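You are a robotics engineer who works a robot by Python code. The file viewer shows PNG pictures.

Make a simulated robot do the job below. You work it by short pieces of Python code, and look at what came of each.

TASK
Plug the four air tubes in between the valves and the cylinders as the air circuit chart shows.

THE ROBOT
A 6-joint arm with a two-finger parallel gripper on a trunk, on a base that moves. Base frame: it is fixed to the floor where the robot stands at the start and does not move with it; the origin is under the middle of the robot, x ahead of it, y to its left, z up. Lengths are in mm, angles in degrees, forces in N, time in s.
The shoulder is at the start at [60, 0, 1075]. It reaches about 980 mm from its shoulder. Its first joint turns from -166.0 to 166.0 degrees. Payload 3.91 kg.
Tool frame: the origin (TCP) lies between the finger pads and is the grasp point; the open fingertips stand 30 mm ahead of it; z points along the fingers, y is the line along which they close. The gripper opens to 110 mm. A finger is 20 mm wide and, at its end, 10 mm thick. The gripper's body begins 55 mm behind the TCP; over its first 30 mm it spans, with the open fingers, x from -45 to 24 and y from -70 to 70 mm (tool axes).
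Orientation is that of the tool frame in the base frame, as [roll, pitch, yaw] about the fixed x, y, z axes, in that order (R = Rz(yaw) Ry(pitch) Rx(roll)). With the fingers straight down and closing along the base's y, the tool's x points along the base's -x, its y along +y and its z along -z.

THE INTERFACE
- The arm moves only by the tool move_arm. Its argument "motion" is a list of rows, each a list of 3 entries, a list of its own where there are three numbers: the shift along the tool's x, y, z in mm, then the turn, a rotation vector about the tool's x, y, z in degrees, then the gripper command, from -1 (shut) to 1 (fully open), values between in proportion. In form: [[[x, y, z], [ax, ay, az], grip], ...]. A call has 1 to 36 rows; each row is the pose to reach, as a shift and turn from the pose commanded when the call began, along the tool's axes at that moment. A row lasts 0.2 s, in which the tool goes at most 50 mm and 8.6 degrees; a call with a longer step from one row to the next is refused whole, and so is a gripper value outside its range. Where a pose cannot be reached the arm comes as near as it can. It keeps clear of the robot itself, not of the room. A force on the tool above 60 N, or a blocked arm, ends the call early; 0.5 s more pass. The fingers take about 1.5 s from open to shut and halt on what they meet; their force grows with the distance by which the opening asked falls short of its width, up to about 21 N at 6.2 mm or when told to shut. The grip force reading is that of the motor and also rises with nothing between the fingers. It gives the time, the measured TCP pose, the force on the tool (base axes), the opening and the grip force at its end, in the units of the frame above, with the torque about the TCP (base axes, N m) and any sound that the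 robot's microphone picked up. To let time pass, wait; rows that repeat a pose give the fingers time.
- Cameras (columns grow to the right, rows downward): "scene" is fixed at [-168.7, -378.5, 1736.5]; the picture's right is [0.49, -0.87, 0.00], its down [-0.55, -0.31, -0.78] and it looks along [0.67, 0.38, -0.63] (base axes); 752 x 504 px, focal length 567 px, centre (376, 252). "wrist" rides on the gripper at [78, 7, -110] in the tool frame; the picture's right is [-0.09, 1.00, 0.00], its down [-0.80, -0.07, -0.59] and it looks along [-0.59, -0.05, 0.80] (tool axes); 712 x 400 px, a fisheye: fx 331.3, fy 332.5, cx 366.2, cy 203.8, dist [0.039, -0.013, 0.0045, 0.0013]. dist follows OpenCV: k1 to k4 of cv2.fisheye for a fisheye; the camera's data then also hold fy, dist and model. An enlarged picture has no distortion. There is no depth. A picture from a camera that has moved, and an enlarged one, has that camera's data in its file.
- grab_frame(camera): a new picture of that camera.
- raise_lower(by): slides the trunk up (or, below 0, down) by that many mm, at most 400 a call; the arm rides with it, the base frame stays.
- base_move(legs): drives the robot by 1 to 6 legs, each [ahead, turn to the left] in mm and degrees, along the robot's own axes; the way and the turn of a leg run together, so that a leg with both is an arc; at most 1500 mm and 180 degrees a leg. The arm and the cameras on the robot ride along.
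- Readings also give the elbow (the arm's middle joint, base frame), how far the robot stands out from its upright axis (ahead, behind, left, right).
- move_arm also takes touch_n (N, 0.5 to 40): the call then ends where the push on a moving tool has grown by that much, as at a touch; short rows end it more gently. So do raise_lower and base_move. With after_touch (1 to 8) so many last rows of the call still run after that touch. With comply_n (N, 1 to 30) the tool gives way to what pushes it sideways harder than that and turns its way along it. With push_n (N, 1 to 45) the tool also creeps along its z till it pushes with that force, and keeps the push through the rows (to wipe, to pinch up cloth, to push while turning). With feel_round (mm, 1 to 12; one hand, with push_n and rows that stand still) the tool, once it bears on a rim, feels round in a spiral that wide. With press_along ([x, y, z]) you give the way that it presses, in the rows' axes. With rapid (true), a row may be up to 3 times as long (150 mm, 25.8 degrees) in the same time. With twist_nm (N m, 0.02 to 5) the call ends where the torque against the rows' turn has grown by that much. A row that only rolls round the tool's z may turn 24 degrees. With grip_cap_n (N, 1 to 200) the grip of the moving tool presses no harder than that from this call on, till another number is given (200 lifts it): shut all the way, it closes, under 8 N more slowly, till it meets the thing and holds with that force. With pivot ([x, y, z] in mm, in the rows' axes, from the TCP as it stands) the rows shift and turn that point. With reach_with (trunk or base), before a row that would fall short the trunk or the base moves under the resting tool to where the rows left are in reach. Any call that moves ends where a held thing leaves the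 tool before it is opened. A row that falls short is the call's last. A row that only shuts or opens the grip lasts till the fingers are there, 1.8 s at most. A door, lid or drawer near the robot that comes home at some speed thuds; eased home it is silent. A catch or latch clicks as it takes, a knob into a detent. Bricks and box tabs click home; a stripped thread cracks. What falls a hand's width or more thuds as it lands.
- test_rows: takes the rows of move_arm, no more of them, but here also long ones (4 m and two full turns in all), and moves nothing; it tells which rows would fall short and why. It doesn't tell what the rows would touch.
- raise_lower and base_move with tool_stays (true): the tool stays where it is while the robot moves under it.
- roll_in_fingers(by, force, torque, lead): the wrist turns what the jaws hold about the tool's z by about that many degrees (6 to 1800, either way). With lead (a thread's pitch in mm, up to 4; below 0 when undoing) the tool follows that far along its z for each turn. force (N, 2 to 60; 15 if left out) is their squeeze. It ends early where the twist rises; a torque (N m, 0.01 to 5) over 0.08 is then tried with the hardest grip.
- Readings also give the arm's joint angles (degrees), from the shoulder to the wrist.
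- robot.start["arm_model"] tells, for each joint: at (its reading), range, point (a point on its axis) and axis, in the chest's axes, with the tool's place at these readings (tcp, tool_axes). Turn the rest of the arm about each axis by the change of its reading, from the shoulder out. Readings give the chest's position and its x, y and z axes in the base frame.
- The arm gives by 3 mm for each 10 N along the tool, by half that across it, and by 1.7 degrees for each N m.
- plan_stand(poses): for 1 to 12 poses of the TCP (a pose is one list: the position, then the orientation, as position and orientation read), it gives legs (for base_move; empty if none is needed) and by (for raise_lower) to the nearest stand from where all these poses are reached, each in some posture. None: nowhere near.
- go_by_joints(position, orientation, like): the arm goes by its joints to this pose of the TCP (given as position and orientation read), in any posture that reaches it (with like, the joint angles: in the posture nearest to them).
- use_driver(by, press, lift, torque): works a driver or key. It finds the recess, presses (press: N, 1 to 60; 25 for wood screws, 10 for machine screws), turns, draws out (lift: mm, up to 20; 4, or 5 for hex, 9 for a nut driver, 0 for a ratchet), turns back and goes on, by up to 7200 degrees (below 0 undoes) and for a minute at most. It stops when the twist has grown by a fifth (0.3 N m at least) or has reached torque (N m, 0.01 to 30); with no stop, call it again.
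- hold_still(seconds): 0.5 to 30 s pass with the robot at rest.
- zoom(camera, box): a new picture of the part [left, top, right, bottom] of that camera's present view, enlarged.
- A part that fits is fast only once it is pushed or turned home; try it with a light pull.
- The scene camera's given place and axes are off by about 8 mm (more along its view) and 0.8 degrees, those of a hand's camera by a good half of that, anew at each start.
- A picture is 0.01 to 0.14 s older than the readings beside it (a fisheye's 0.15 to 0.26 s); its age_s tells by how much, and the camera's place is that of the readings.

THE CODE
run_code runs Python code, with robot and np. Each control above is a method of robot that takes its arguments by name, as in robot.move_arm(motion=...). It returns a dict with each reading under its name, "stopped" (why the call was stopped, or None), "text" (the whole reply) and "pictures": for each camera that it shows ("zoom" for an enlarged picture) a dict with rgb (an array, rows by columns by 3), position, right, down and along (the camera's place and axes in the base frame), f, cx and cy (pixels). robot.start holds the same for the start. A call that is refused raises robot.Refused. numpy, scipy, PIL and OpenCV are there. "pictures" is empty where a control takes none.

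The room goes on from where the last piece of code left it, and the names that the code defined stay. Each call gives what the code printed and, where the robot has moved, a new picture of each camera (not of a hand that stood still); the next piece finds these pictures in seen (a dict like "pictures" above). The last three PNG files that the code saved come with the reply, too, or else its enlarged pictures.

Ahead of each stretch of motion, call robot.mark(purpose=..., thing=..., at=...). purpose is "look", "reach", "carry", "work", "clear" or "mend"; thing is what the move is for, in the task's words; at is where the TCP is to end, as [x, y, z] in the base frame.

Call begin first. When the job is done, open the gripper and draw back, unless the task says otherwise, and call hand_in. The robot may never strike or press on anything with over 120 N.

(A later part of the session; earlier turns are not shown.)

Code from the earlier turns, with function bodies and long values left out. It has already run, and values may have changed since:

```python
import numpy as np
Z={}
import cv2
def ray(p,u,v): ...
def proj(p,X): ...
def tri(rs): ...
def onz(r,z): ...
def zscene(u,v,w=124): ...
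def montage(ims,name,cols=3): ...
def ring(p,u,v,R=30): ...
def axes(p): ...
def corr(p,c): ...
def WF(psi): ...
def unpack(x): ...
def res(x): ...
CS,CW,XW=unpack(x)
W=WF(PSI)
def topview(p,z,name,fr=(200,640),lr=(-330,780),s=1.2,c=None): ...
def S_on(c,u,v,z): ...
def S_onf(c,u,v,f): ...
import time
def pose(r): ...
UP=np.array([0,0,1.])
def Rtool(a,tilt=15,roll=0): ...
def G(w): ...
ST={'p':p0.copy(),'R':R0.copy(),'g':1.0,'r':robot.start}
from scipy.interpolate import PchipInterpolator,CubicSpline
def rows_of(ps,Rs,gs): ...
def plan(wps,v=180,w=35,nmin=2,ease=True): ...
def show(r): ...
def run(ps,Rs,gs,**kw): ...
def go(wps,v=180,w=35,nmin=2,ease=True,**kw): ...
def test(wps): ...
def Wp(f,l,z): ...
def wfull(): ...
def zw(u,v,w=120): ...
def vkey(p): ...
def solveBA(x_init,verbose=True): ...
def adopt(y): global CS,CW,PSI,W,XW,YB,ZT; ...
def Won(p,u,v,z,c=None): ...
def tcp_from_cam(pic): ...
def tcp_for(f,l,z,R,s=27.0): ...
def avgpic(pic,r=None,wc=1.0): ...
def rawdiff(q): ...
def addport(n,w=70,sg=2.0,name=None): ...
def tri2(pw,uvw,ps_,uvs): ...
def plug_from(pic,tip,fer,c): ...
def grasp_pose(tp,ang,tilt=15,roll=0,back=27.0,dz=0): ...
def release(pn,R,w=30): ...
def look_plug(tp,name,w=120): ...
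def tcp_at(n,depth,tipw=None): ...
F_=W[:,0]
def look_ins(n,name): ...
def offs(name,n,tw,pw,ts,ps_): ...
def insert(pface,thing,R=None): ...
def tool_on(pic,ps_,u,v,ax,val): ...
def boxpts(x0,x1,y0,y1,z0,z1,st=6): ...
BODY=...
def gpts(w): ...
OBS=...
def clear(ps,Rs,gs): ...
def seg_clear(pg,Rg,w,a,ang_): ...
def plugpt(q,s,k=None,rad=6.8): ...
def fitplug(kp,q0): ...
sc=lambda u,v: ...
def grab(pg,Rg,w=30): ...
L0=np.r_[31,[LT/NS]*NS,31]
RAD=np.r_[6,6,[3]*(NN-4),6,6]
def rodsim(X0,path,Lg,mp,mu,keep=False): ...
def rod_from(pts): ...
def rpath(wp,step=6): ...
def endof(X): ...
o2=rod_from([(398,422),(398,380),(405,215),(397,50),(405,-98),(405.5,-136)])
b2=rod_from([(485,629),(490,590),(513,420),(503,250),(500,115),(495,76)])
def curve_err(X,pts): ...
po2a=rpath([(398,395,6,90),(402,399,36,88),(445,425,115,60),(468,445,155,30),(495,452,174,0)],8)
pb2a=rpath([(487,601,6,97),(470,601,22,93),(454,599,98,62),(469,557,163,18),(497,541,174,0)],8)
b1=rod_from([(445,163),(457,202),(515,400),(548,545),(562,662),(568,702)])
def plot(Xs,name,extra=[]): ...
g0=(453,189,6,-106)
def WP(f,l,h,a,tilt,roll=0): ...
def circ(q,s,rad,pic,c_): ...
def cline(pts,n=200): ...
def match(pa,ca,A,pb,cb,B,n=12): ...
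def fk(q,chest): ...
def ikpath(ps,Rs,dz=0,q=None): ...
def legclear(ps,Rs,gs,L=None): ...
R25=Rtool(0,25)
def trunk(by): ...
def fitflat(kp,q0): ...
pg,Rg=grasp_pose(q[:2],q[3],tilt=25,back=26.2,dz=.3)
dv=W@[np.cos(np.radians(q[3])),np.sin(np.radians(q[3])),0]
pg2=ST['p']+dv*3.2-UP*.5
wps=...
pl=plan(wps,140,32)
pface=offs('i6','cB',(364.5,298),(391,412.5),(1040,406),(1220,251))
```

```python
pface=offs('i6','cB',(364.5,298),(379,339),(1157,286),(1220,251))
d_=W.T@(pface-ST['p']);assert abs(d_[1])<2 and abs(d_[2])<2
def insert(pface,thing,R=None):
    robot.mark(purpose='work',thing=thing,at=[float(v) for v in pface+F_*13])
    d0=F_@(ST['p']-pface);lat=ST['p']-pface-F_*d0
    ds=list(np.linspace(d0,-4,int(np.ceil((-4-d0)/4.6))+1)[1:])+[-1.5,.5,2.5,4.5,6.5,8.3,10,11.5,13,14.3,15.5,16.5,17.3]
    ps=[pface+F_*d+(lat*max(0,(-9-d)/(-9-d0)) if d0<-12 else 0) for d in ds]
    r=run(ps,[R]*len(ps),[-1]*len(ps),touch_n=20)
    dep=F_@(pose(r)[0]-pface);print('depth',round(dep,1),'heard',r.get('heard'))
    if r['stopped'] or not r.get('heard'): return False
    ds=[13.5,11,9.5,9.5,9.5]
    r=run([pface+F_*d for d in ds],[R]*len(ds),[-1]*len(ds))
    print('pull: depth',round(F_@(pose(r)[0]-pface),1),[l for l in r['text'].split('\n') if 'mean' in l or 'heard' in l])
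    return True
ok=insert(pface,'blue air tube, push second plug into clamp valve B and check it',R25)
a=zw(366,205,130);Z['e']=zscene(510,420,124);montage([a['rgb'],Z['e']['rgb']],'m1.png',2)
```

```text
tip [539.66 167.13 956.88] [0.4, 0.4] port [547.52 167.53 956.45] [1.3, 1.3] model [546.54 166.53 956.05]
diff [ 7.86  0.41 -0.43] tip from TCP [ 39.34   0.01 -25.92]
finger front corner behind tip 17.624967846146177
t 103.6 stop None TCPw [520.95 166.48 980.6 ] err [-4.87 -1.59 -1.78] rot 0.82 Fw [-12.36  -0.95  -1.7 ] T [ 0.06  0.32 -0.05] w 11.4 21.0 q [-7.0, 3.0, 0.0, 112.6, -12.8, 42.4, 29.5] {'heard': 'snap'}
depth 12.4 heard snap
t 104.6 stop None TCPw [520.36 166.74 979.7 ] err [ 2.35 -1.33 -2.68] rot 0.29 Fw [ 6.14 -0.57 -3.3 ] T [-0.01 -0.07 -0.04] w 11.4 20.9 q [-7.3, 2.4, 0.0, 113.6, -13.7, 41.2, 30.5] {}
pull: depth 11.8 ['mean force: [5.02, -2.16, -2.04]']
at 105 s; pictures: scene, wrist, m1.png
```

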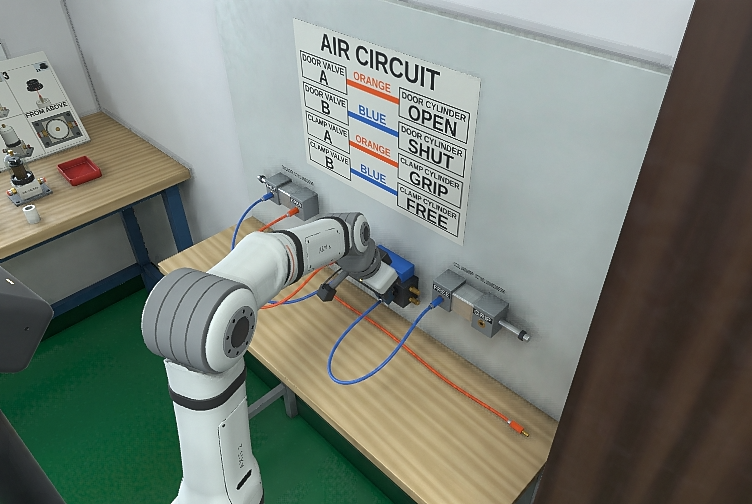

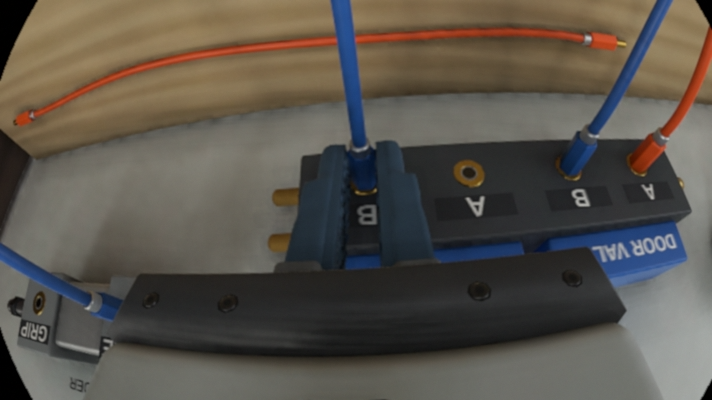

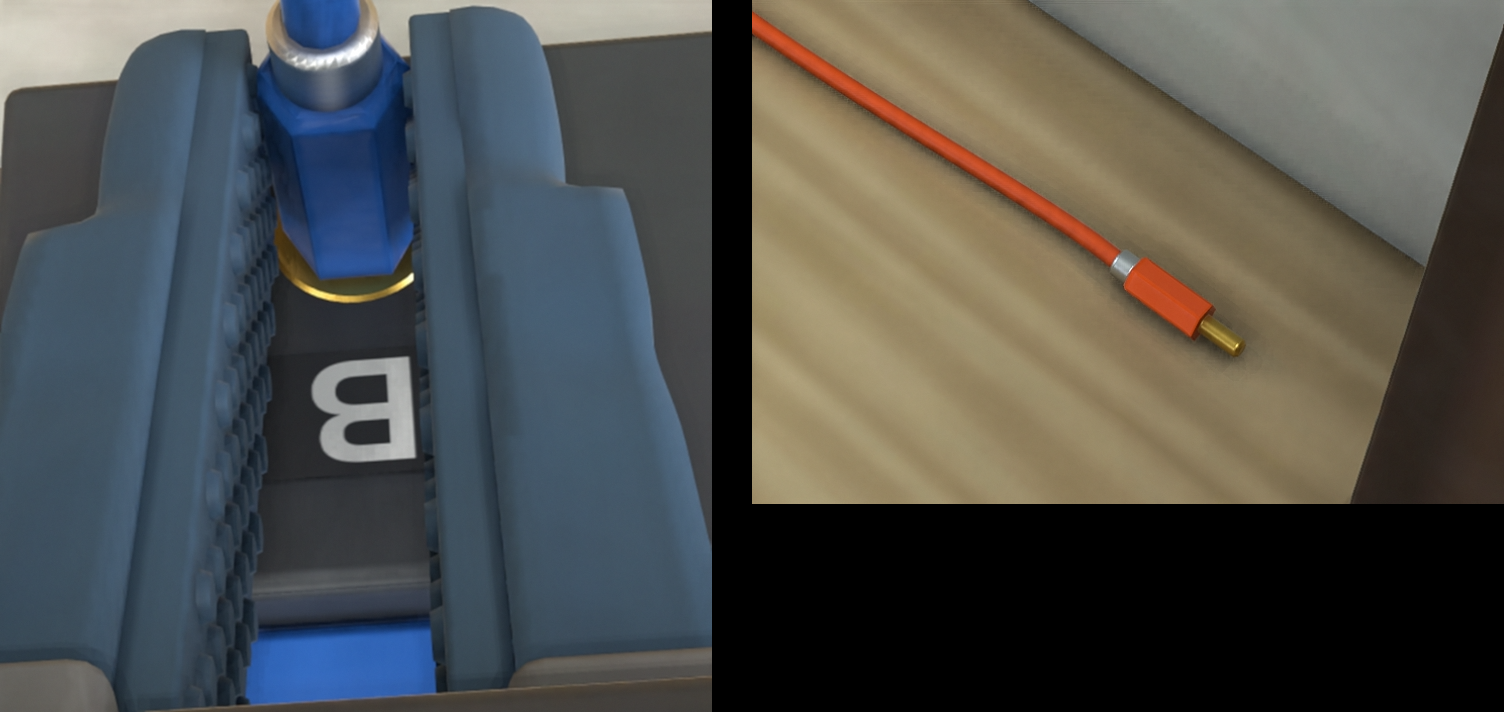

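```python
tp,ang=plug_from(Z['e'],(488,348),(374,265),CS)
OBS['cabinet']=([350,-700,0],[700,-258,2000])
def clr(p,R,w):
    A=(gpts(w)@R.T+p)@W
    return {k:round(float(np.linalg.norm(np.maximum(0,np.maximum(np.array(lo)-A,A-np.array(hi))),axis=1).min())) for k,(lo,hi) in OBS.items() if k in('wall','clampcyl','clamprod','cabinet')}
for tilt in(5,15,25):
    for dy in(0,15,25):
        for roll in(0,5,8):
            R=Rtool(ang+dy,tilt,roll)
            sgn=1 if (W.T@R[:,2])[0]>(W.T@Rtool(ang+dy,tilt,0)[:,2])[0] or roll==0 else -1
            p_,R=grasp_pose(tp,ang+dy,tilt,roll*sgn)
            d0=np.array([np.cos(np.radians(ang)),np.sin(np.radians(ang)),0]);d1=np.array([np.cos(np.radians(ang+dy)),np.sin(np.radians(ang+dy)),0])
            p_=p_+W@((d1-d0)*27)
            print(tilt,dy,roll*sgn,clr(p_,R,24))
pb1a=rpath([g0,(440,140,35,-104),(400,-50,160,-90),(400,-152,322,-65)],8);pb1b=rpath([(400,-152,322,-65),(452,-55,268,-28),(480,25,196,-4),(497,42.6,173,0),(532,42.6,173,0)],8)
pA=[(478,338),(440,338),(410,347),(380,365),(355,373),(338,364)];pB=[(425,311),(400,340),(370,366),(335,377),(310,366),(295,343)]
R_=[]
for Lg in(160,190,220,260):
  for mp in(50,150,400):
    for mu in(.25,.45,.8):
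        A=rodsim(o2,po2a,Lg,mp,mu);B=rodsim(b2,pb2a,Lg,mp,mu);C1=rodsim(b1,pb1a,Lg,mp,mu);C2=rodsim(C1,pb1b,Lg,mp,mu)
        ea,eb,e1,e2=map(endof,(A,B,C1,C2))
        sc_=np.sum((ea[:2]-[361,56])**2)+np.sum((eb[:2]-[490,137])**2)+np.sum((e1[:2]-[418,224])**2)+np.sum((e2[:2]-[432,369])**2)+2*np.sum(curve_err(C1,pA)**2)+2*np.sum(curve_err(C2,pB)**2)
        R_.append((round(sc_),Lg,mp,mu,ea,eb,e1,e2))
for a in sorted(R_,key=lambda a:a[0])[:7]:print(*a)
```

```text
tip [ 527.32 -184.73  856.17] ferrule [ 527.92 -145.16  856.17] len 39.6 dir -90.9
5 0 0 {'wall': 8, 'clampcyl': 0, 'clamprod': 0, 'cabinet': 63}
5 0 5 {'wall': 15, 'clampcyl': 4, 'clamprod': 4, 'cabinet': 64}
5 0 8 {'wall': 20, 'clampcyl': 11, 'clamprod': 13, 'cabinet': 64}
5 15 0 {'wall': 6, 'clampcyl': 14, 'clamprod': 0, 'cabinet': 60}
5 15 5 {'wall': 13, 'clampcyl': 27, 'clamprod': 8, 'cabinet': 58}
5 15 8 {'wall': 18, 'clampcyl': 34, 'clamprod': 15, 'cabinet': 57}
5 25 0 {'wall': 6, 'clampcyl': 27, 'clamprod': 0, 'cabinet': 59}
5 25 5 {'wall': 13, 'clampcyl': 40, 'clamprod': 9, 'cabinet': 56}
5 25 8 {'wall': 18, 'clampcyl': 42, 'clamprod': 17, 'cabinet': 54}
15 0 0 {'wall': 7, 'clampcyl': 0, 'clamprod': 0, 'cabinet': 81}
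15 0 5 {'wall': 14, 'clampcyl': 3, 'clamprod': 4, 'cabinet': 82}
15 0 8 {'wall': 19, 'clampcyl': 11, 'clamprod': 12, 'cabinet': 82}
15 15 0 {'wall': 10, 'clampcyl': 8, 'clamprod': 1, 'cabinet': 78}
15 15 5 {'wall': 17, 'clampcyl': 22, 'clamprod': 14, 'cabinet': 76}
15 15 8 {'wall': 22, 'clampcyl': 28, 'clamprod': 20, 'cabinet': 75}
15 25 0 {'wall': 12, 'clampcyl': 15, 'clamprod': 8, 'cabinet': 75}
15 25 5 {'wall': 20, 'clampcyl': 26, 'clamprod': 20, 'cabinet': 72}
15 25 8 {'wall': 24, 'clampcyl': 27, 'clamprod': 21, 'cabinet': 70}
25 0 0 {'wall': 7, 'clampcyl': 0, 'clamprod': 0, 'cabinet': 90}
25 0 5 {'wall': 13, 'clampcyl': 0, 'clamprod': 4, 'cabinet': 91}
25 0 8 {'wall': 17, 'clampcyl': 1, 'clamprod': 12, 'cabinet': 91}
25 15 0 {'wall': 13, 'clampcyl': 0, 'clamprod': 9, 'cabinet': 85}
25 15 5 {'wall': 21, 'clampcyl': 12, 'clamprod': 22, 'cabinet': 86}
25 15 8 {'wall': 26, 'clampcyl': 20, 'clamprod': 23, 'cabinet': 86}
25 25 0 {'wall': 19, 'clampcyl': 11, 'clamprod': 21, 'cabinet': 82}
25 25 5 {'wall': 26, 'clampcyl': 24, 'clamprod': 26, 'cabinet': 83}
25 25 8 {'wall': 31, 'clampcyl': 26, 'clamprod': 26, 'cabinet': 83}
4328 160 400 0.25 [365.  53.   4. -83.] [470. 152.   5. -65.] [427. 240.  -2.  72.] [395. 354.   5.  64.]
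12782 160 150 0.45 [363.  54.   5. -83.] [473. 153.   6. -65.] [424. 241.  -2.  72.] [411. 277.   6.  54.]
14118 160 50 0.45 [338.  64.   6. -86.] [457. 159.   6. -66.] [410. 242.  -1.  74.] [338. 387.   7.  84.]
17142 220 400 0.45 [326.  59.   1. -84.] [434. 151.   2. -65.] [398. 240.  -5.  74.] [353. 374.   2.  72.]
17776 160 150 0.25 [324.  68.   6. -87.] [434. 160.   6. -68.] [407. 242.  -2.  74.] [335. 397.   6.  87.]
19038 190 400 0.25 [323.  64.   3. -85.] [429. 155.   3. -67.] [404. 242.  -4.  74.] [340. 393.   4.  81.]
20567 190 150 0.45 [316.  65.   4. -86.] [427. 156.   4. -67.] [395. 243.  -3.  75.] [339. 388.   5.  80.]
at 105 s; pictures: none, as the robot has not moved
```

```python
R_=[]
for Lg in(135,150,165):
  for mp in(200,400,700):
    for mu in(.15,.2,.27):
        A=rodsim(o2,po2a,Lg,mp,mu);B=rodsim(b2,pb2a,Lg,mp,mu);C1=rodsim(b1,pb1a,Lg,mp,mu);C2=rodsim(C1,pb1b,Lg,mp,mu)
        ea,eb,e1,e2=map(endof,(A,B,C1,C2))
        sc_=np.sum((ea[:2]-[361,56])**2)+np.sum((eb[:2]-[490,137])**2)+np.sum((e1[:2]-[418,224])**2)+np.sum((e2[:2]-[432,369])**2)+2*np.sum(curve_err(C1,pA)**2)+2*np.sum(curve_err(C2,pB)**2)
        R_.append((round(sc_),Lg,mp,mu,ea,eb,e1,e2))
R_.sort(key=lambda a:a[0])
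for a in R_[:4]:print(*a)
ENS=[a[1:4] for a in R_[:3]]
o1=rod_from([(531,368),(530,328),(533,200),(522,20),(528,-145),(527.3,-185)])
g0=(527,-158,6,-73);fin=[(497,-47.4,173,0),(532,-47.4,173,0)]
C={'direct':[g0,(495,-158,20,-68),(470,-110,120,-30)]+fin,
'front':[g0,(490,-160,20,-68),(380,-160,80,-40),(400,-90,160,-10)]+fin,
'front2':[g0,(490,-160,20,-68),(340,-170,100,-30),(350,-100,170,0)]+fin,
'up':[g0,(490,-160,20,-68),(420,-165,150,-50),(420,-130,260,-25),(460,-70,220,-5)]+fin,
'upfront':[g0,(490,-160,20,-68),(380,-165,120,-45),(360,-130,240,-15),(440,-65,210,0)]+fin,
'right':[g0,(490,-165,20,-68),(420,-195,100,-40),(420,-190,180,-5),(460,-90,180,0)]+fin}
out=[]
for k,wp in C.items():
    print(k,end=' ')
    for j,e in enumerate(ENS):
        Xs=rodsim(o1,rpath(wp,8),*e,keep=True);m=min(Xs,key=lambda X:X[-1,1]);print(endof(m),'->',endof(Xs[-1]),end=' | ')
        if j==0:out.append(Xs[-1])
    print()
plot(out,'m1.png')
```

```text
1683 135 400 0.15 [371.  57.   5. -84.] [473. 155.   5. -67.] [431. 229.   0.  73.] [414. 369.   5.  65.]
2605 150 700 0.15 [372.  52.   4. -83.] [473. 151.   4. -66.] [429. 234.  -2.  72.] [412. 347.   4.  60.]
2938 150 400 0.2 [366.  56.   5. -83.] [470. 154.   5. -66.] [429. 237.  -2.  72.] [400. 365.   5.  66.]
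3222 135 200 0.2 [364.  60.   6. -85.] [472. 158.   6. -66.] [428. 231.   1.  73.] [392. 384.   6.  73.]
direct [201. 175.   5. 174.] -> [186. 258.   5. 124.] | [ 171.   97.    4. -169.] -> [117. 194.   3. 139.] | [267. 281.   5. 144.] -> [275. 318.   5. 105.] | 
front [201. 175.   5. 174.] -> [185. 257.   5. 124.] | [ 171.   97.    4. -169.] -> [119. 196.   3. 138.] | [267. 281.   5. 144.] -> [269. 316.   5. 106.] | 
front2 [201. 175.   5. 174.] -> [177. 250.   5. 126.] | [ 171.   97.    4. -169.] -> [117. 194.   3. 139.] | [267. 281.   5. 144.] -> [254. 290.   5. 105.] | 
up [201. 175.   5. 174.] -> [182. 240.   5. 120.] | [ 171.   97.    4. -169.] -> [116. 186.   4. 137.] | [286. 259.   3.  87.] -> [268. 272.   5.  96.] | 
upfront [201. 175.   5. 174.] -> [171. 239.   5. 125.] | [ 171.   97.    4. -169.] -> [116. 191.   3. 139.] | [272. 256.   4.  78.] -> [244. 268.   5. 103.] | 
right [201. 175.   5. 174.] -> [152. 221.   5. 129.] | [ 171.   97.    4. -169.] -> [103. 172.   3. 142.] | [280. 211.   5.  85.] -> [225. 260.   5. 107.] |
at 105 s; pictures: m1.png
```

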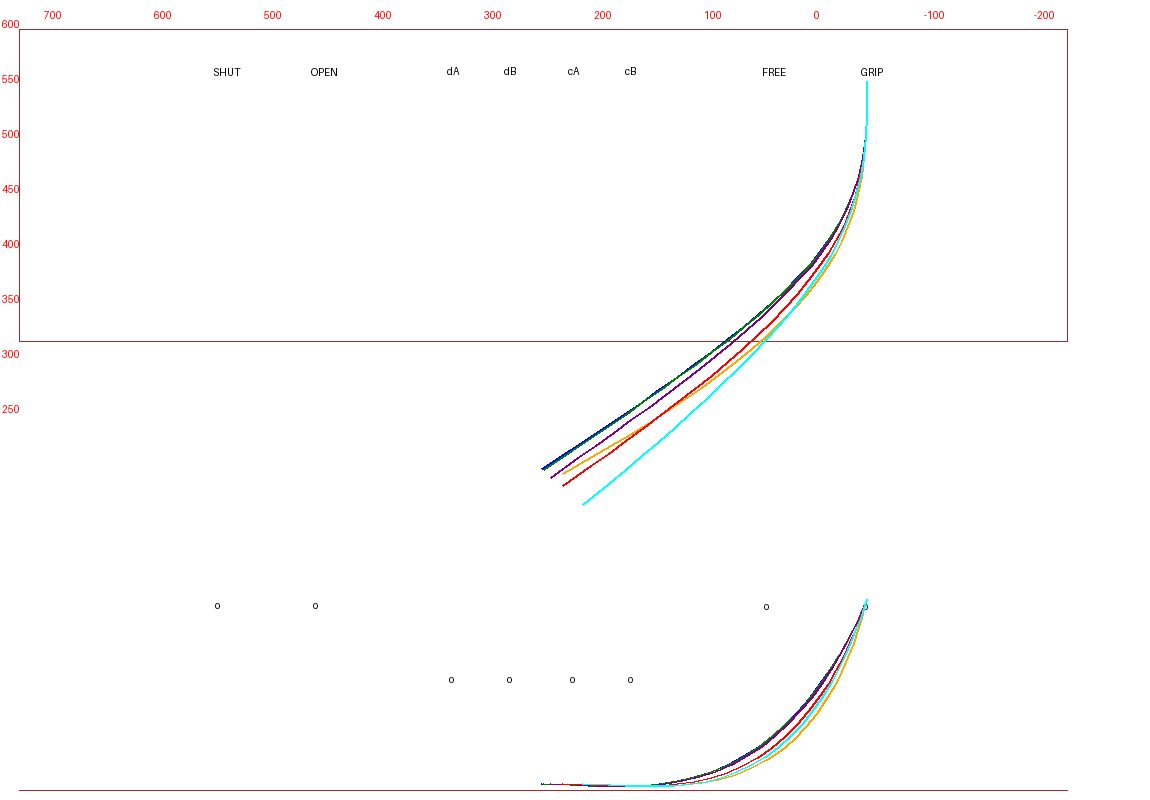

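```python
gs_=[(527.6,-158,6,-90.5),(527.5,-158,6,-73)]
out=[]
for k,wp in C.items():
    print(k,end=' ')
    for j,e in enumerate(ENS+[(160,400,.25)]):
        Xs=rodsim(o1,rpath(gs_,3)+rpath(wp,6),*e,keep=True);m=min(Xs,key=lambda X:X[-1,1]);print(endof(m)[[0,1,3]],'->',endof(Xs[-1])[[0,1,3]],end=' | ')
        if j==0:out.append(Xs[-1])
    print()
plot(out,'m1.png')
```

```text
direct [231. 156. 180.] -> [208. 276. 119.] | [ 215.  105. -168.] -> [152. 234. 130.] | [283. 258. 153.] -> [289. 324. 102.] | [310. 287. 144.] -> [322. 338.  96.] | 
front [231. 156. 180.] -> [206. 274. 119.] | [ 215.  105. -168.] -> [152. 235. 130.] | [283. 258. 153.] -> [283. 321. 103.] | [310. 287. 144.] -> [316. 325.  93.] | 
front2 [231. 156. 180.] -> [196. 266. 122.] | [ 215.  105. -168.] -> [147. 229. 131.] | [283. 258. 153.] -> [267. 290. 100.] | [317. 283.  64.] -> [296. 289.  92.] | 
up [231. 156. 180.] -> [204. 252. 114.] | [ 215.  105. -168.] -> [154. 217. 125.] | [298. 260.  85.] -> [279. 275.  94.] | [323. 267.  78.] -> [312. 275.  84.] | 
upfront [231. 156. 180.] -> [191. 249. 119.] | [ 215.  105. -168.] -> [141. 223. 133.] | [284. 256.  76.] -> [254. 271. 100.] | [306. 257.  71.] -> [283. 271.  91.] | 
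right [231. 156. 180.] -> [171. 234. 124.] | [ 215.  105. -168.] -> [133. 203. 131.] | [291. 212.  82.] -> [236. 264. 104.] | [312. 215.  77.] -> [267. 266.  95.] |
at 105 s; pictures: m1.png
```

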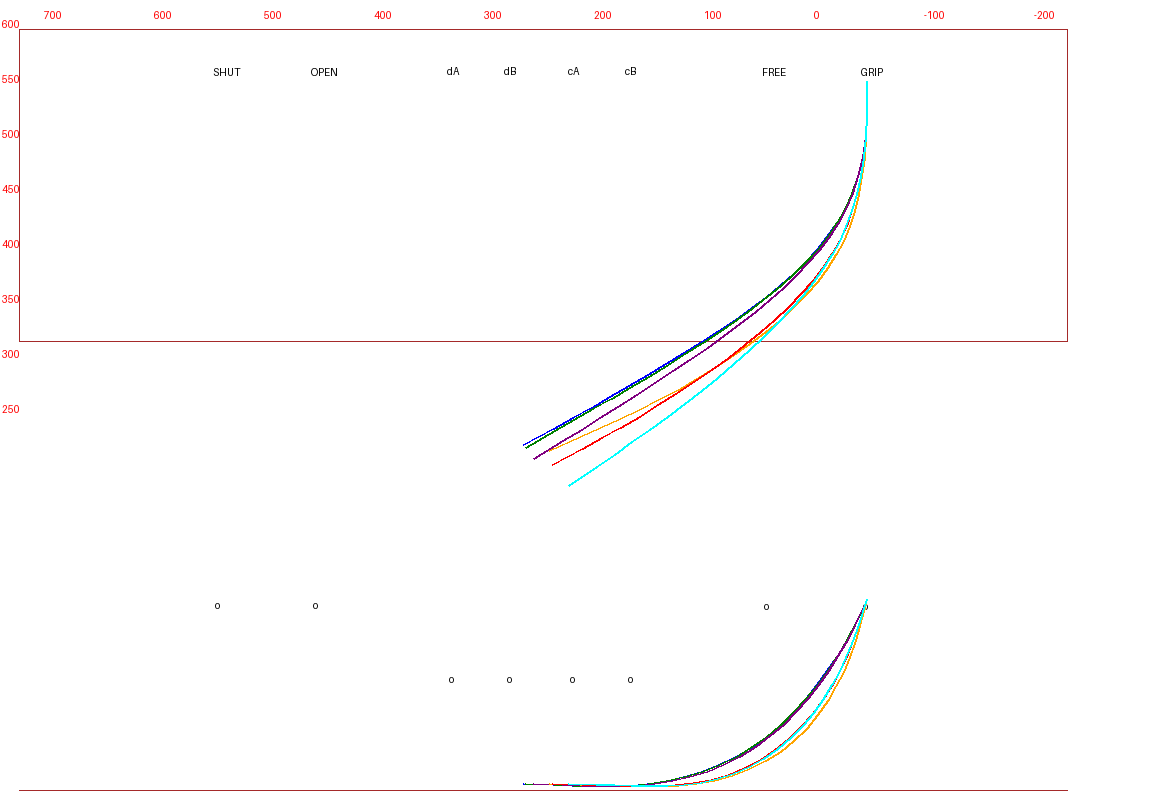

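```python
def rod_from(pts,g):
    pts=np.array(pts,float);d=np.array([np.cos(np.radians(g[3])),np.sin(np.radians(g[3]))])
    s=np.r_[0,np.cumsum(np.linalg.norm(np.diff(pts,axis=0),axis=1))];f=CubicSpline(s,pts)
    sn=13+np.r_[0,np.cumsum(L0)];t=f((sn[1:]+sn[:-1])/2,1);t/=np.linalg.norm(t,axis=1)[:,None];t[0]=-d
    X=np.array(g[:2])+d*14+np.vstack([[0,0],np.cumsum(t*L0[:,None],0)]);return np.c_[X,RAD]
o2=rod_from([(398,422),(398,380),(405,215),(397,50),(405,-98),(405.5,-136)],(398,395,6,90))
b2=rod_from([(485,629),(490,590),(513,420),(503,250),(500,115),(495,76)],(487,601,6,97))
b1=rod_from([(445,163),(457,202),(515,400),(548,545),(562,662),(568,702)],(453,189,6,-106))
o1=rod_from([(527.3,-185),(528,-145),(522,20),(533,200),(530,328),(531,368)],gs_[0])
print([endof(a) for a in(o2,b2,b1,o1)])
pb1a=rpath([(453,189,6,-106),(440,140,35,-104),(400,-50,160,-90),(400,-152,322,-65)],8)
R_=[]
for Lg in(125,145,170,200):
  for mp in(150,400,800):
    for mu in(.12,.2,.3,.45):
        A=rodsim(o2,po2a,Lg,mp,mu);B=rodsim(b2,pb2a,Lg,mp,mu);C1=rodsim(b1,pb1a,Lg,mp,mu);C2=rodsim(C1,pb1b,Lg,mp,mu)
        ea,eb,e1,e2=map(endof,(A,B,C1,C2))
        sc_=np.sum((ea[:2]-[361,56])**2)+np.sum((eb[:2]-[490,137])**2)+np.sum((e1[:2]-[418,224])**2)+np.sum((e2[:2]-[432,369])**2)+2*np.sum(curve_err(C1,pA)**2)+2*np.sum(curve_err(C2,pB)**2)
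        R_.append((round(sc_),Lg,mp,mu,ea,eb,e1,e2))
R_.sort(key=lambda a:a[0])
for a in R_[:5]:print(*a)
ENS=[a[1:4] for a in R_[:4]]
out=[]
for k,wp in C.items():
    print(k,end=' ')
    for j,e in enumerate(ENS):
        Xs=rodsim(o1,rpath(gs_,3)+rpath(wp,6),*e,keep=True);m=min(Xs,key=lambda X:X[-1,1]);print(endof(m)[[0,1,3]],'->',endof(Xs[-1])[[0,1,3]],end=' | ')
        if j==0:out.append(Xs[-1])
    print()
plot(out,'m1.png')
```

```text
[array([ 406., -137.,    6.,  -89.]), array([493.,  70.,   6., -97.]), array([568., 708.,   6.,  82.]), array([531., 374.,   6.,  89.])]
1906 125 400 0.12 [373.  58.   5. -85.] [474. 156.   5. -67.] [431. 219.   2.  73.] [424. 373.   5.  64.]
1966 145 800 0.12 [373.  54.   4. -83.] [471. 151.   4. -67.] [428. 229.  -2.  72.] [415. 353.   4.  61.]
2612 125 150 0.2 [370.  59.   6. -85.] [479. 158.   6. -67.] [430. 222.   2.  73.] [402. 380.   6.  72.]
2710 145 400 0.2 [371.  55.   5. -83.] [473. 153.   5. -66.] [431. 235.  -1.  72.] [407. 354.   5.  63.]
5524 145 150 0.3 [363.  59.   6. -84.] [472. 157.   6. -66.] [426. 237.  -0.  72.] [374. 375.   6.  75.]
direct [522. 322.  59.] -> [522. 322.  60.] | [521. 326.  58.] -> [520. 326.  59.] | [529. 319.  58.] -> [528. 320.  59.] | [524. 324.  57.] -> [522. 324.  59.] | 
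front [493. 275.  49.] -> [488. 282.  53.] | [490. 278.  47.] -> [487. 281.  52.] | [502. 271.  48.] -> [486. 285.  56.] | [494. 275.  47.] -> [491. 278.  50.] | 
front2 [446. 234.  46.] -> [409. 289.  68.] | [443. 235.  42.] -> [426. 266.  59.] | [453. 230.  45.] -> [394. 295.  73.] | [446. 233.  43.] -> [424. 267.  60.] | 
up [464. 222.  57.] -> [449. 278.  59.] | [464. 231.  53.] -> [458. 250.  50.] | [466. 217.  56.] -> [437. 284.  64.] | [465. 230.  52.] -> [459. 248.  51.] | 
upfront [427. 203.  53.] -> [391. 290.  71.] | [430. 213.  50.] -> [409. 265.  62.] | [429. 199.  52.] -> [366. 295.  79.] | [429. 211.  50.] -> [403. 266.  64.] | 
right [436. 191.  60.] -> [400. 288.  70.] | [436. 194.  55.] -> [414. 264.  61.] | [440. 189.  58.] -> [384. 294.  75.] | [437. 193.  55.] -> [412. 263.  62.] |
at 105 s; pictures: m1.png
```

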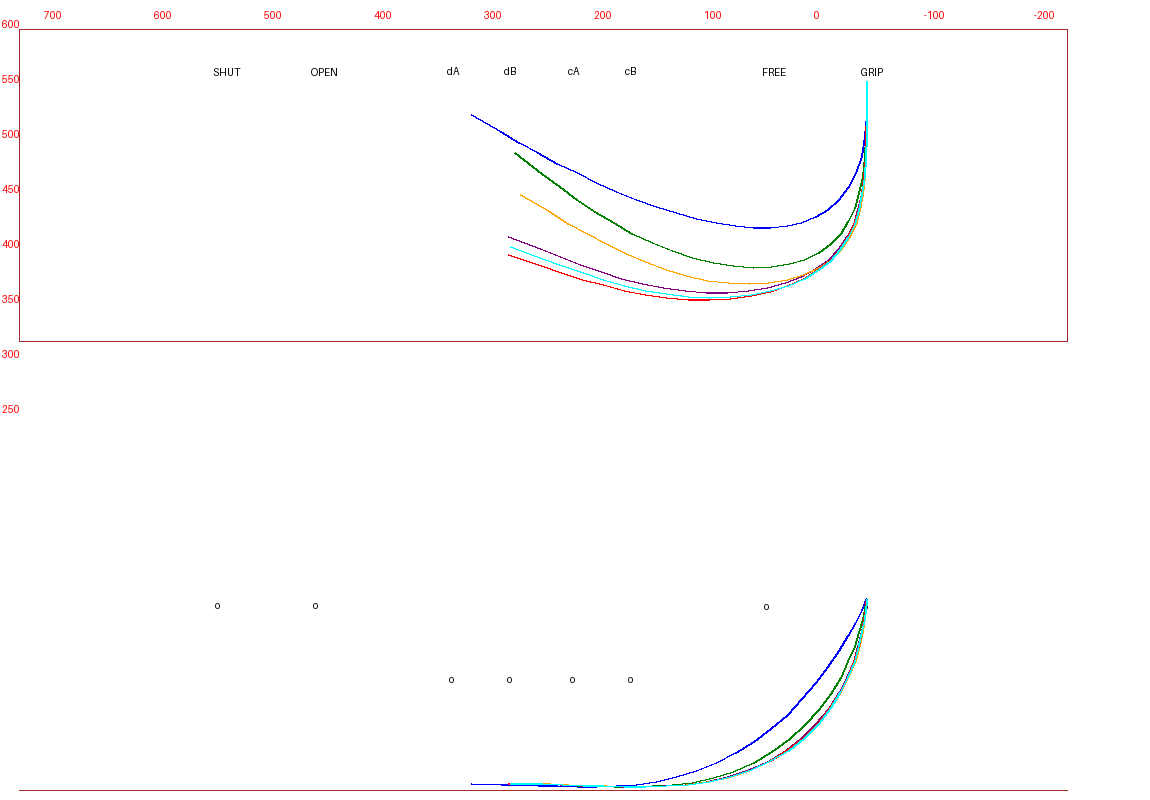

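```python
sph=np.array([[np.sin(a)*np.cos(b),np.sin(a)*np.sin(b),np.cos(a)] for a in np.linspace(0,np.pi,14) for b in np.linspace(0,2*np.pi,24)])*55+[0,0,-205]
BODY=np.vstack([BODY,sph])
def skew_grasp(tp,ang,dy,tilt,roll,back=27,dz=0):
    p_,R=grasp_pose(tp,ang+dy,tilt,roll,back=back,dz=dz)
    d0=np.array([np.cos(np.radians(ang)),np.sin(np.radians(ang)),0]);d1=np.array([np.cos(np.radians(ang+dy)),np.sin(np.radians(ang+dy)),0])
    return p_+W@((d1-d0)*back),R
pg,Rg=skew_grasp(tp,ang,18,17,4,back=26.5);print(W.T@pg,W.T@Rg[:,2],clr(pg,Rg,30))
pre=pg+Wp(-28,0,30)
wps=[(ST['p']+F_*2-R25[:,2]*32,R25,G(28)),(Wp(468,110,1068),Rtool(-10,23),G(28)),(Wp(455,0,1078),Rtool(-35,20,1),G(30)),(Wp(460,-125,1000),Rtool(-66,17,3),G(30)),(pre,Rg,G(30))]
pl=plan(wps,200,38);clear(*pl);print(ikpath(*pl[:2])[::3].round());print((np.array(pl[0])@W).round())
ap=[pre,pg+Wp(-16,0,19),pg+Wp(-4,0,14),pg+Wp(-1,0,7),pg]
for a in ap:print(clr(a,Rg,30))
test(wps+[(pg,Rg,G(30))])
```

```text
[ 523.46 -150.84  883.32] [ 0.15 -0.26 -0.95] {'wall': 17, 'clampcyl': 12, 'clamprod': 15, 'cabinet': 78}
16 rows; clearance {'valve': (13, 0), 'silencer': (30, 0), 'clampcyl': (24, 15), 'clamprod': (19, 15)}
[[ -8.   1.  -0. 113. -13.  44.  30.]
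 [ -4.  -8.  -0. 111. -13.  58.  33.]
 [  8. -10.  -0. 111. -13.  63.  41.]
 [ 21.  -7.  -0. 111. -13.  62.  51.]
 [ 30.  -0.   0. 115. -14.  53.  61.]
 [ 30.   8.   0. 116. -17.  44.  69.]]
[[ 512.  169.  998.]
 [ 500.  164. 1024.]
 [ 482.  140. 1052.]
 [ 468.  111. 1068.]
 [ 461.   84. 1072.]
 [ 457.   53. 1076.]
 [ 456.   22. 1078.]
 [ 455.   -8. 1078.]
 [ 455.  -39. 1069.]
 [ 455.  -70. 1052.]
 [ 456.  -98. 1030.]
 [ 459. -121. 1006.]
 [ 466. -136.  981.]
 [ 479. -146.  948.]
 [ 490. -150.  925.]
 [ 495. -151.  913.]]
{'wall': 45, 'clampcyl': 24, 'clamprod': 19, 'cabinet': 78}
{'wall': 33, 'clampcyl': 17, 'clamprod': 9, 'cabinet': 78}
{'wall': 21, 'clampcyl': 18, 'clamprod': 11, 'cabinet': 78}
{'wall': 18, 'clampcyl': 16, 'clamprod': 15, 'cabinet': 78}
{'wall': 17, 'clampcyl': 12, 'clamprod': 15, 'cabinet': 78}
every row is in reach
at 105 s; pictures: scene, wrist
```

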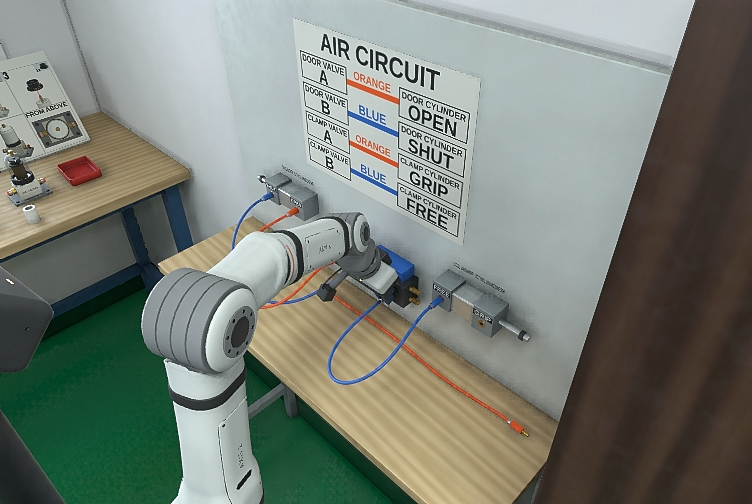

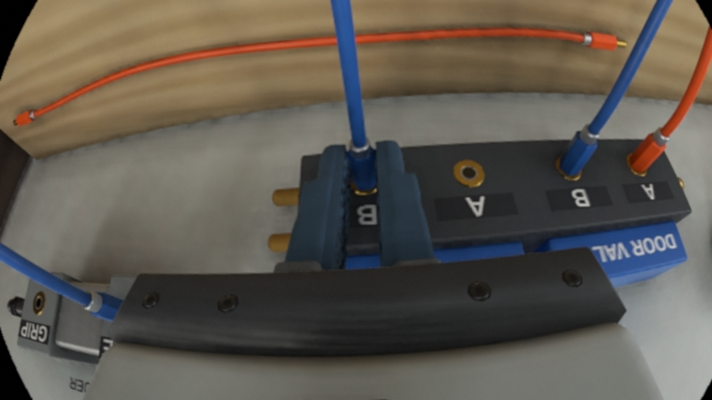

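```python
robot.mark(purpose='clear',thing='blue air tube, second plug',at=[float(v) for v in pface+F_*12-R25[:,2]*35])
r=release(pface+F_*12-UP*1.0,R25,28)
wps[0]=(ST['p']-R25[:,2]*32,R25,G(28))
robot.mark(purpose='reach',thing='orange air tube (clamp valve A to clamp cylinder GRIP), first plug',at=[float(v) for v in pg])
r=go(wps,v=200,w=38);time.sleep(.5)
look_plug(tp,'p9');Z['e2']=zscene(490,350,150)
montage([Z['p9']['rgb'],Z['e2']['rgb']],'m1.png',2)
```

```text
t 105.5 stop None TCPw [519.66 166.66 981.5 ] err [-0.85 -1.41  0.12] rot 0.29 Fw [ 0.49 -0.7   0.2 ] T [ 0.01  0.03 -0.04] w 27.9 0.1 q [-7.4, 2.4, 0.0, 113.6, -13.8, 41.2, 30.6] {}
t 109.2 stop None TCPw [ 496.08 -151.8   911.2 ] err [ 0.62 -0.96 -2.12] rot 0.26 Fw [ 0.38  0.51 -0.2 ] T [-0.02  0.04 -0.03] w 29.8 0.0 q [30.4, 8.6, 0.0, 116.0, -17.1, 44.2, 68.7] {}
cam [ 0.59  0.42 -1.46] [ 0.04  0.35 -0.28]
read [ 0.62 -0.96 -2.12] [-0.02  0.26 -0.  ]
pred tip [345.72 460.51]
at 109 s; pictures: scene, wrist, m1.png
```

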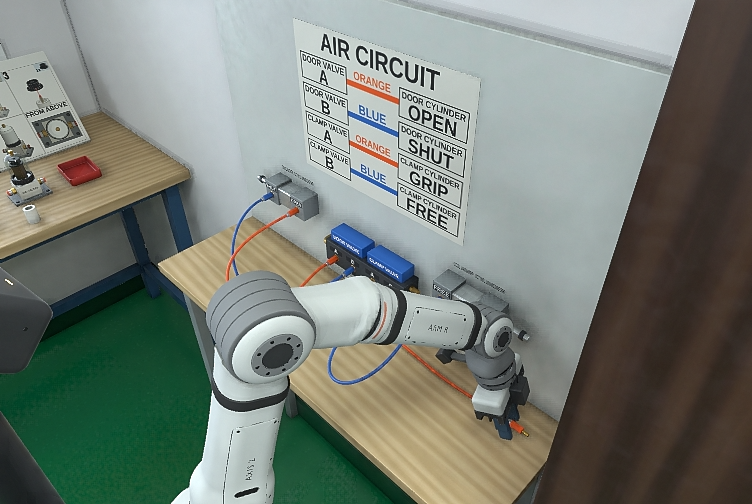

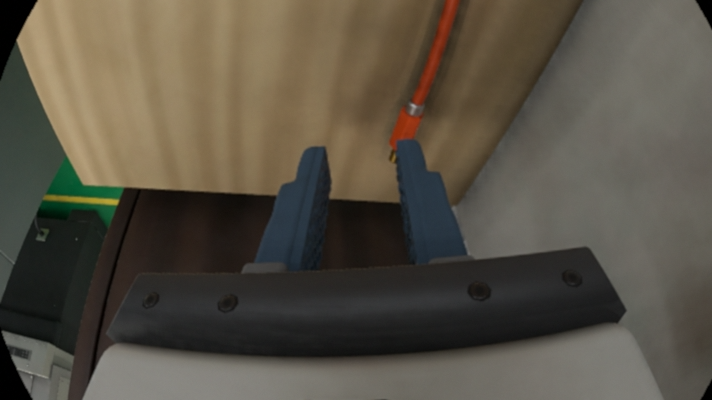

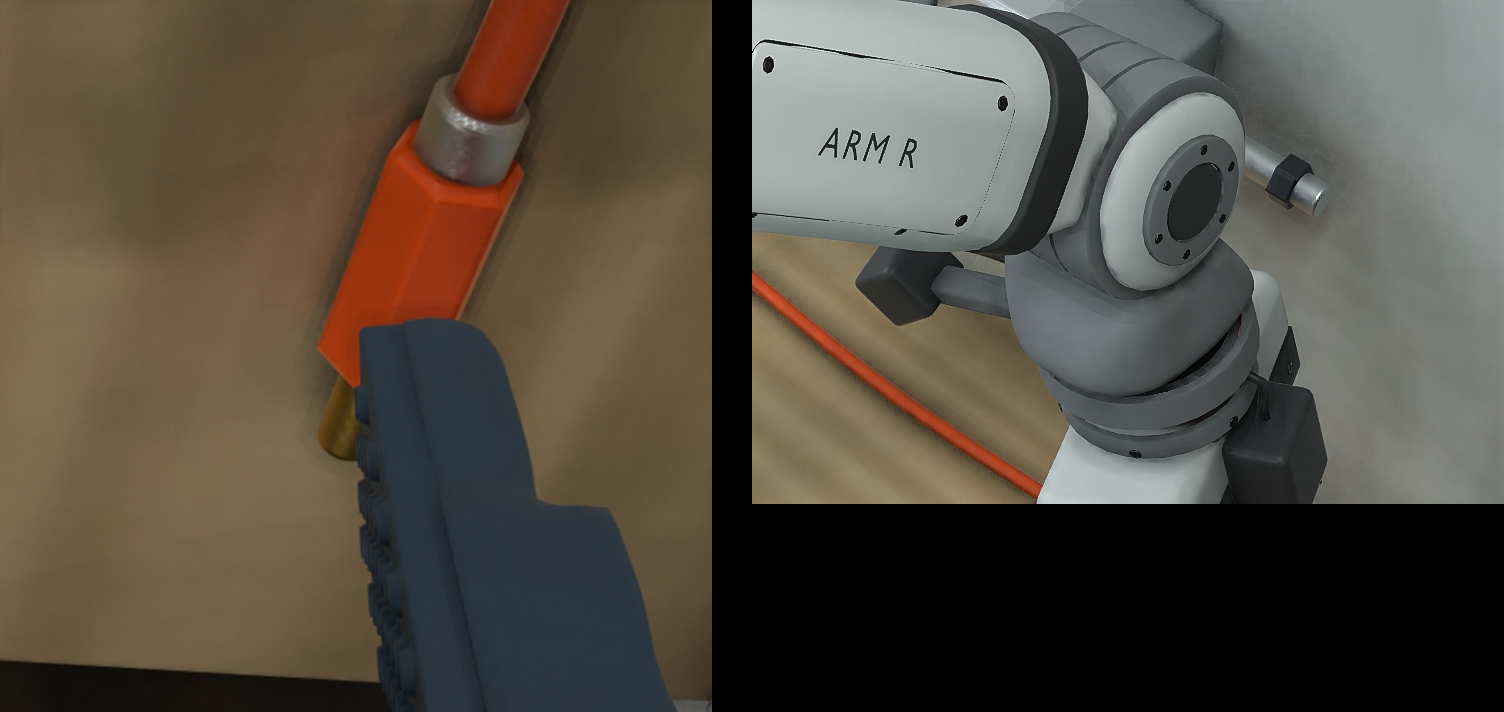

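```python
tp2,ang2=plug_from(Z['p9'],(346,440),(480,128),CW)
tpm=(tp+2*tp2)/3
pg,Rg=skew_grasp(tpm,ang,18,17,4,back=27,dz=.3);pg=pg+Wp(-1,0,0);print(W.T@pg)
wps=[(pg+Wp(-15,0,20),Rg,G(30)),(pg+Wp(-3,0,15),Rg,G(31)),(pg+Wp(0,0,6),Rg,G(31)),(pg,Rg,G(30))]
ps,Rs,gs=plan(wps,v=50);clear(ps,Rs,gs)
r=run(ps,Rs,gs,touch_n=5);time.sleep(.4)
Z['g7']=avgpic(zw(362,178,100));rawdiff(Z['g7'])
if not r['stopped']:
    r=run([pg]*2,[Rg]*2,[G(26),-1]);time.sleep(.6);Z['g7b']=avgpic(zw(362,178,100));montage([Z['g7']['rgb'],Z['g7b']['rgb']],'m1.png',2)
```

```text
tip [ 526.49 -181.8   856.17] ferrule [ 527.43 -143.16  856.17] len 38.7 dir -91.4
[ 521.87 -148.31  883.62]
7 rows; clearance {'wall': (19, 6), 'clampcyl': (11, 6), 'clamprod': (7, 2)}
t 111.4 stop None TCPw [ 522.19 -148.92  883.1 ] err [ 0.33 -0.61 -0.52] rot 0.22 Fw [-0.06 -0.95 -0.3 ] T [-0.03  0.    0.  ] w 31.0 0.1 q [29.1, 13.8, 0.0, 113.9, -18.7, 41.5, 72.1] {}
cam [ 0.3  -0.54  0.55] [0.12 0.15 0.14]
read [ 0.33 -0.61 -0.52] [0.13 0.04 0.17]
t 112.3 stop None TCPw [ 522.29 -148.89  883.2 ] err [ 0.43 -0.59 -0.42] rot 0.22 Fw [ 0.15 -0.17  2.  ] T [-0.01 -0.01 -0.01] w 11.9 21.2 q [29.1, 13.9, 0.0, 113.9, -18.7, 41.6, 72.2] {}
at 112 s; pictures: scene, wrist, m1.png
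```

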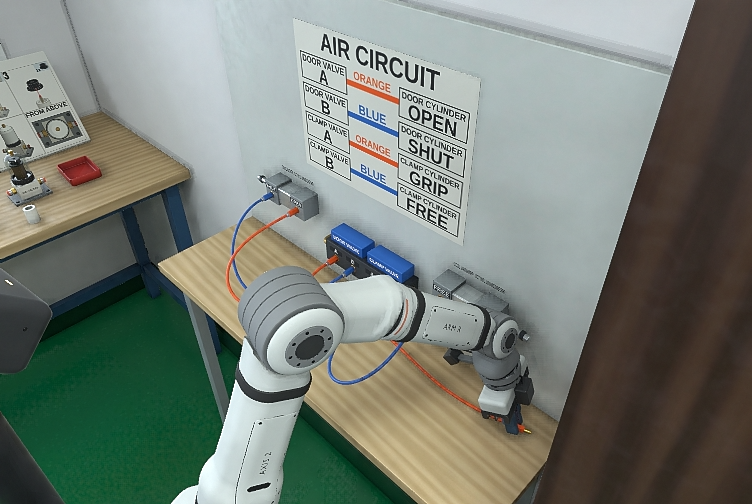

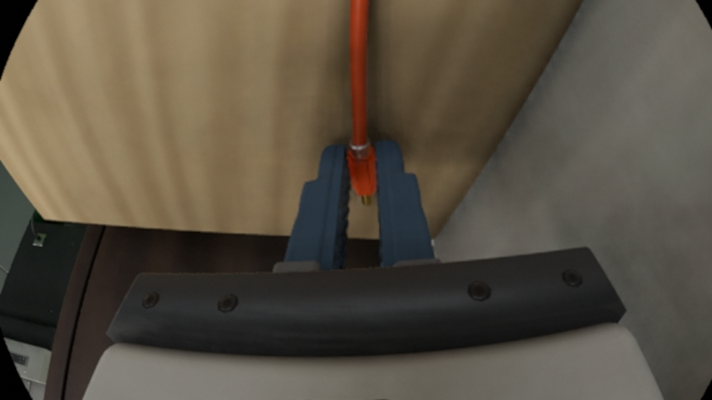

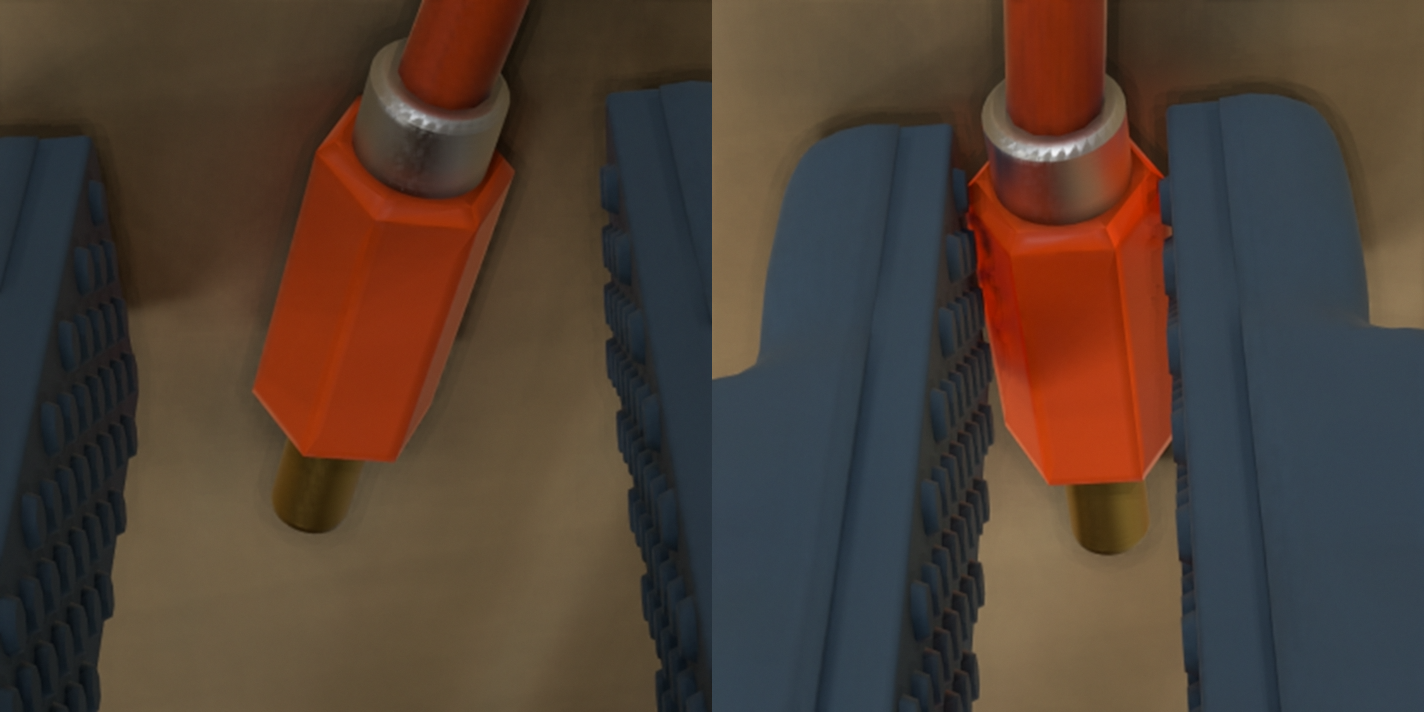

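```python
R17=Rtool(0,17);TIPW=np.array([35.8,0.1,-25.3])
wps=[(ST['p']+Wp(-28,-2,9),Rtool(-70,17,4),-1),WP(420,-168,50,-52,17,2),WP(350,-165,105,-30,17),WP(362,-98,166,-2,17),WP(440,-55,173,0,17),(tcp_at('GRIP',-22),R17,-1)]
pl=plan(wps,150,34);clear(*pl);print(ikpath(*pl[:2])[::3].round());test(wps)
robot.mark(purpose='carry',thing='orange air tube, first plug, out from under the valves and to clamp cylinder GRIP',at=[float(v) for v in tcp_at('GRIP',13)])
r=go(wps,v=150,w=34);time.sleep(.6);look_ins('GRIP','i7')
```

```text
19 rows; clearance {'wall': (31, 0), 'clampcyl': (23, 0), 'clamprod': (21, 0)}
[[ 29.  12.  -0. 116. -19.  41.  71.]
 [ 36.   0.  -0. 126. -13.  40.  45.]
 [ 44. -13.   0. 131.  -3.  45.  10.]
 [ 46. -19.  -0. 128.   5.  55. -16.]
 [ 39. -21.   0. 124.   7.  61. -25.]
 [ 27. -12.  -0. 115.   4.  60. -14.]
 [ 24.  -4.  -0. 108.   3.  59. -11.]]
every row is in reach
t 116.6 stop None TCPw [ 487.62  -48.08 1049.2 ] err [-0.99 -0.6   0.92] rot 0.27 Fw [-0.02 -0.32 -0.1 ] T [-0.03 -0.01  0.  ] w 11.9 20.9 q [24.3, -4.2, 0.0, 108.4, 3.4, 59.2, -10.7] {}
cam [-1.2   0.35  0.3 ] [-0.1   0.08  0.2 ]
read [-0.99 -0.6   0.92] [-0.02 -0.    0.27]
pred wrist tip [367.   343.98] port [384.7  466.66]
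pred scene tip [1031.81  388.9 ] port [1223.86  223.95]
at 117 s; pictures: scene, wrist, m1.png
```

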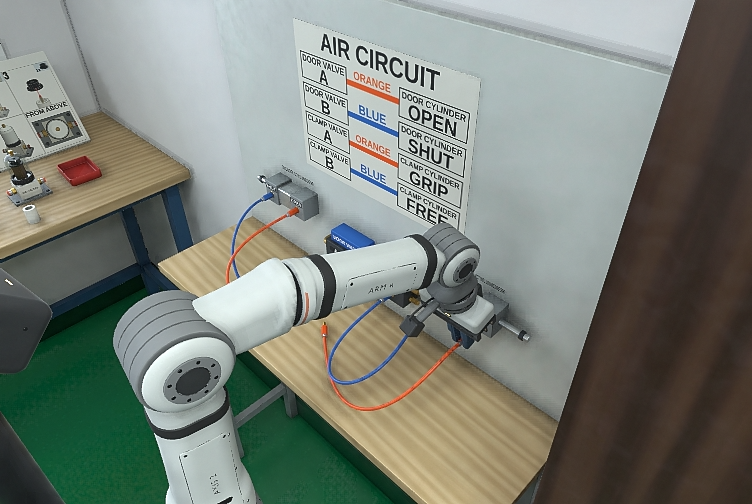

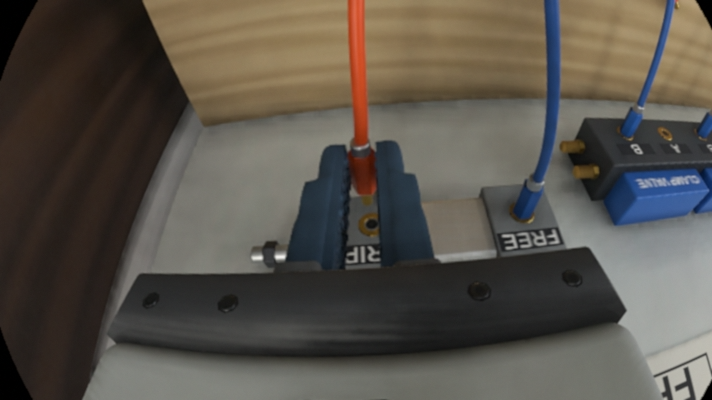

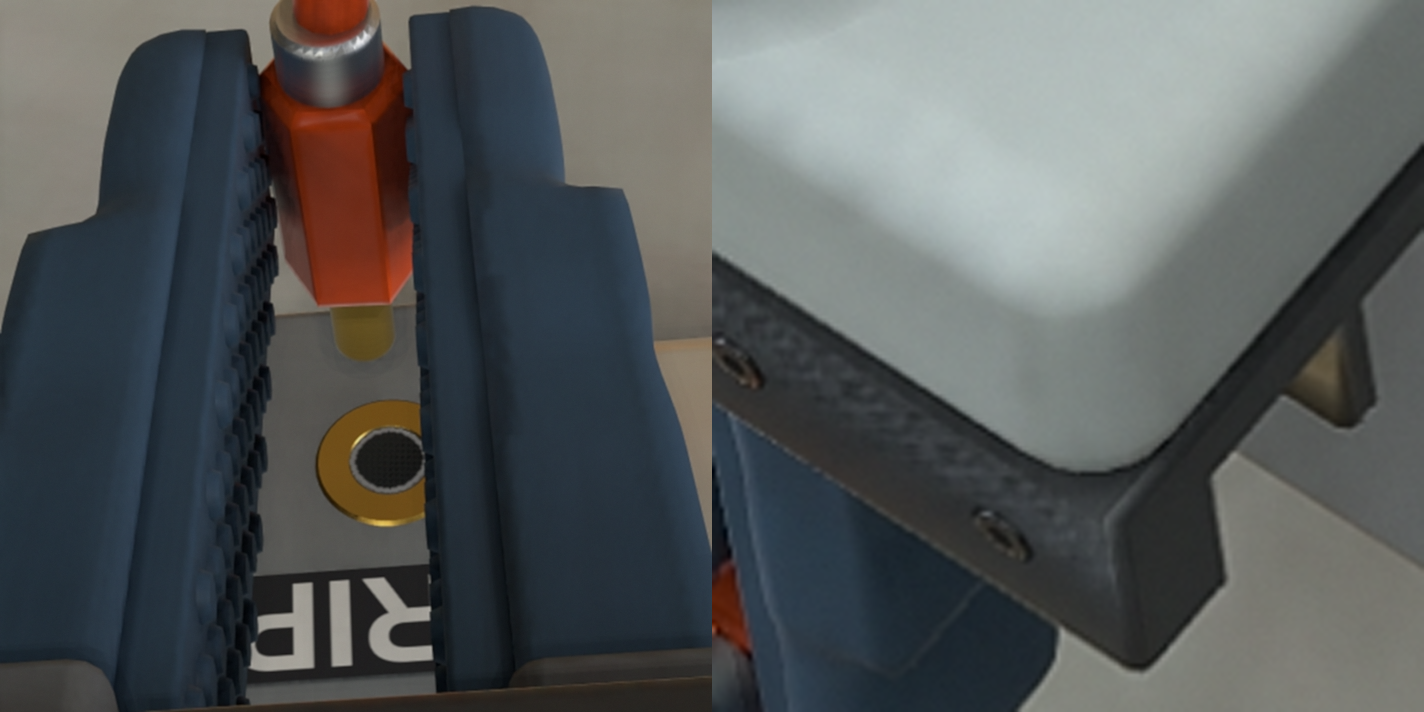

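```python
def collar_view(name,R_=None):
    ps_=Z[name+'s'];p,R=Z[name]['tcp'];Fe=p+W@(TIPW-[42,0,0]);uv=proj(corr(ps_,CS),Fe)
    xa,ya=int(uv[0]-60),int(uv[1]-60)
    c=cv2.resize(ps_['rgb'][ya:ya+119,xa:xa+119],None,fx=6,fy=6,interpolation=cv2.INTER_CUBIC)
    Z[name+'f']=avgpic(zw(362,165,70));Z[name+'c']=(xa,ya)
    montage([Z[name+'f']['rgb'],c],'m1.png',2);print(proj(corr(Z[name+'f'],CW),Fe),(uv-[xa,ya])*6+[714,0])
collar_view('i7')
```

```text
[339.96 183.78] [1074.65  365.83]
at 117 s; pictures: m1.png
```

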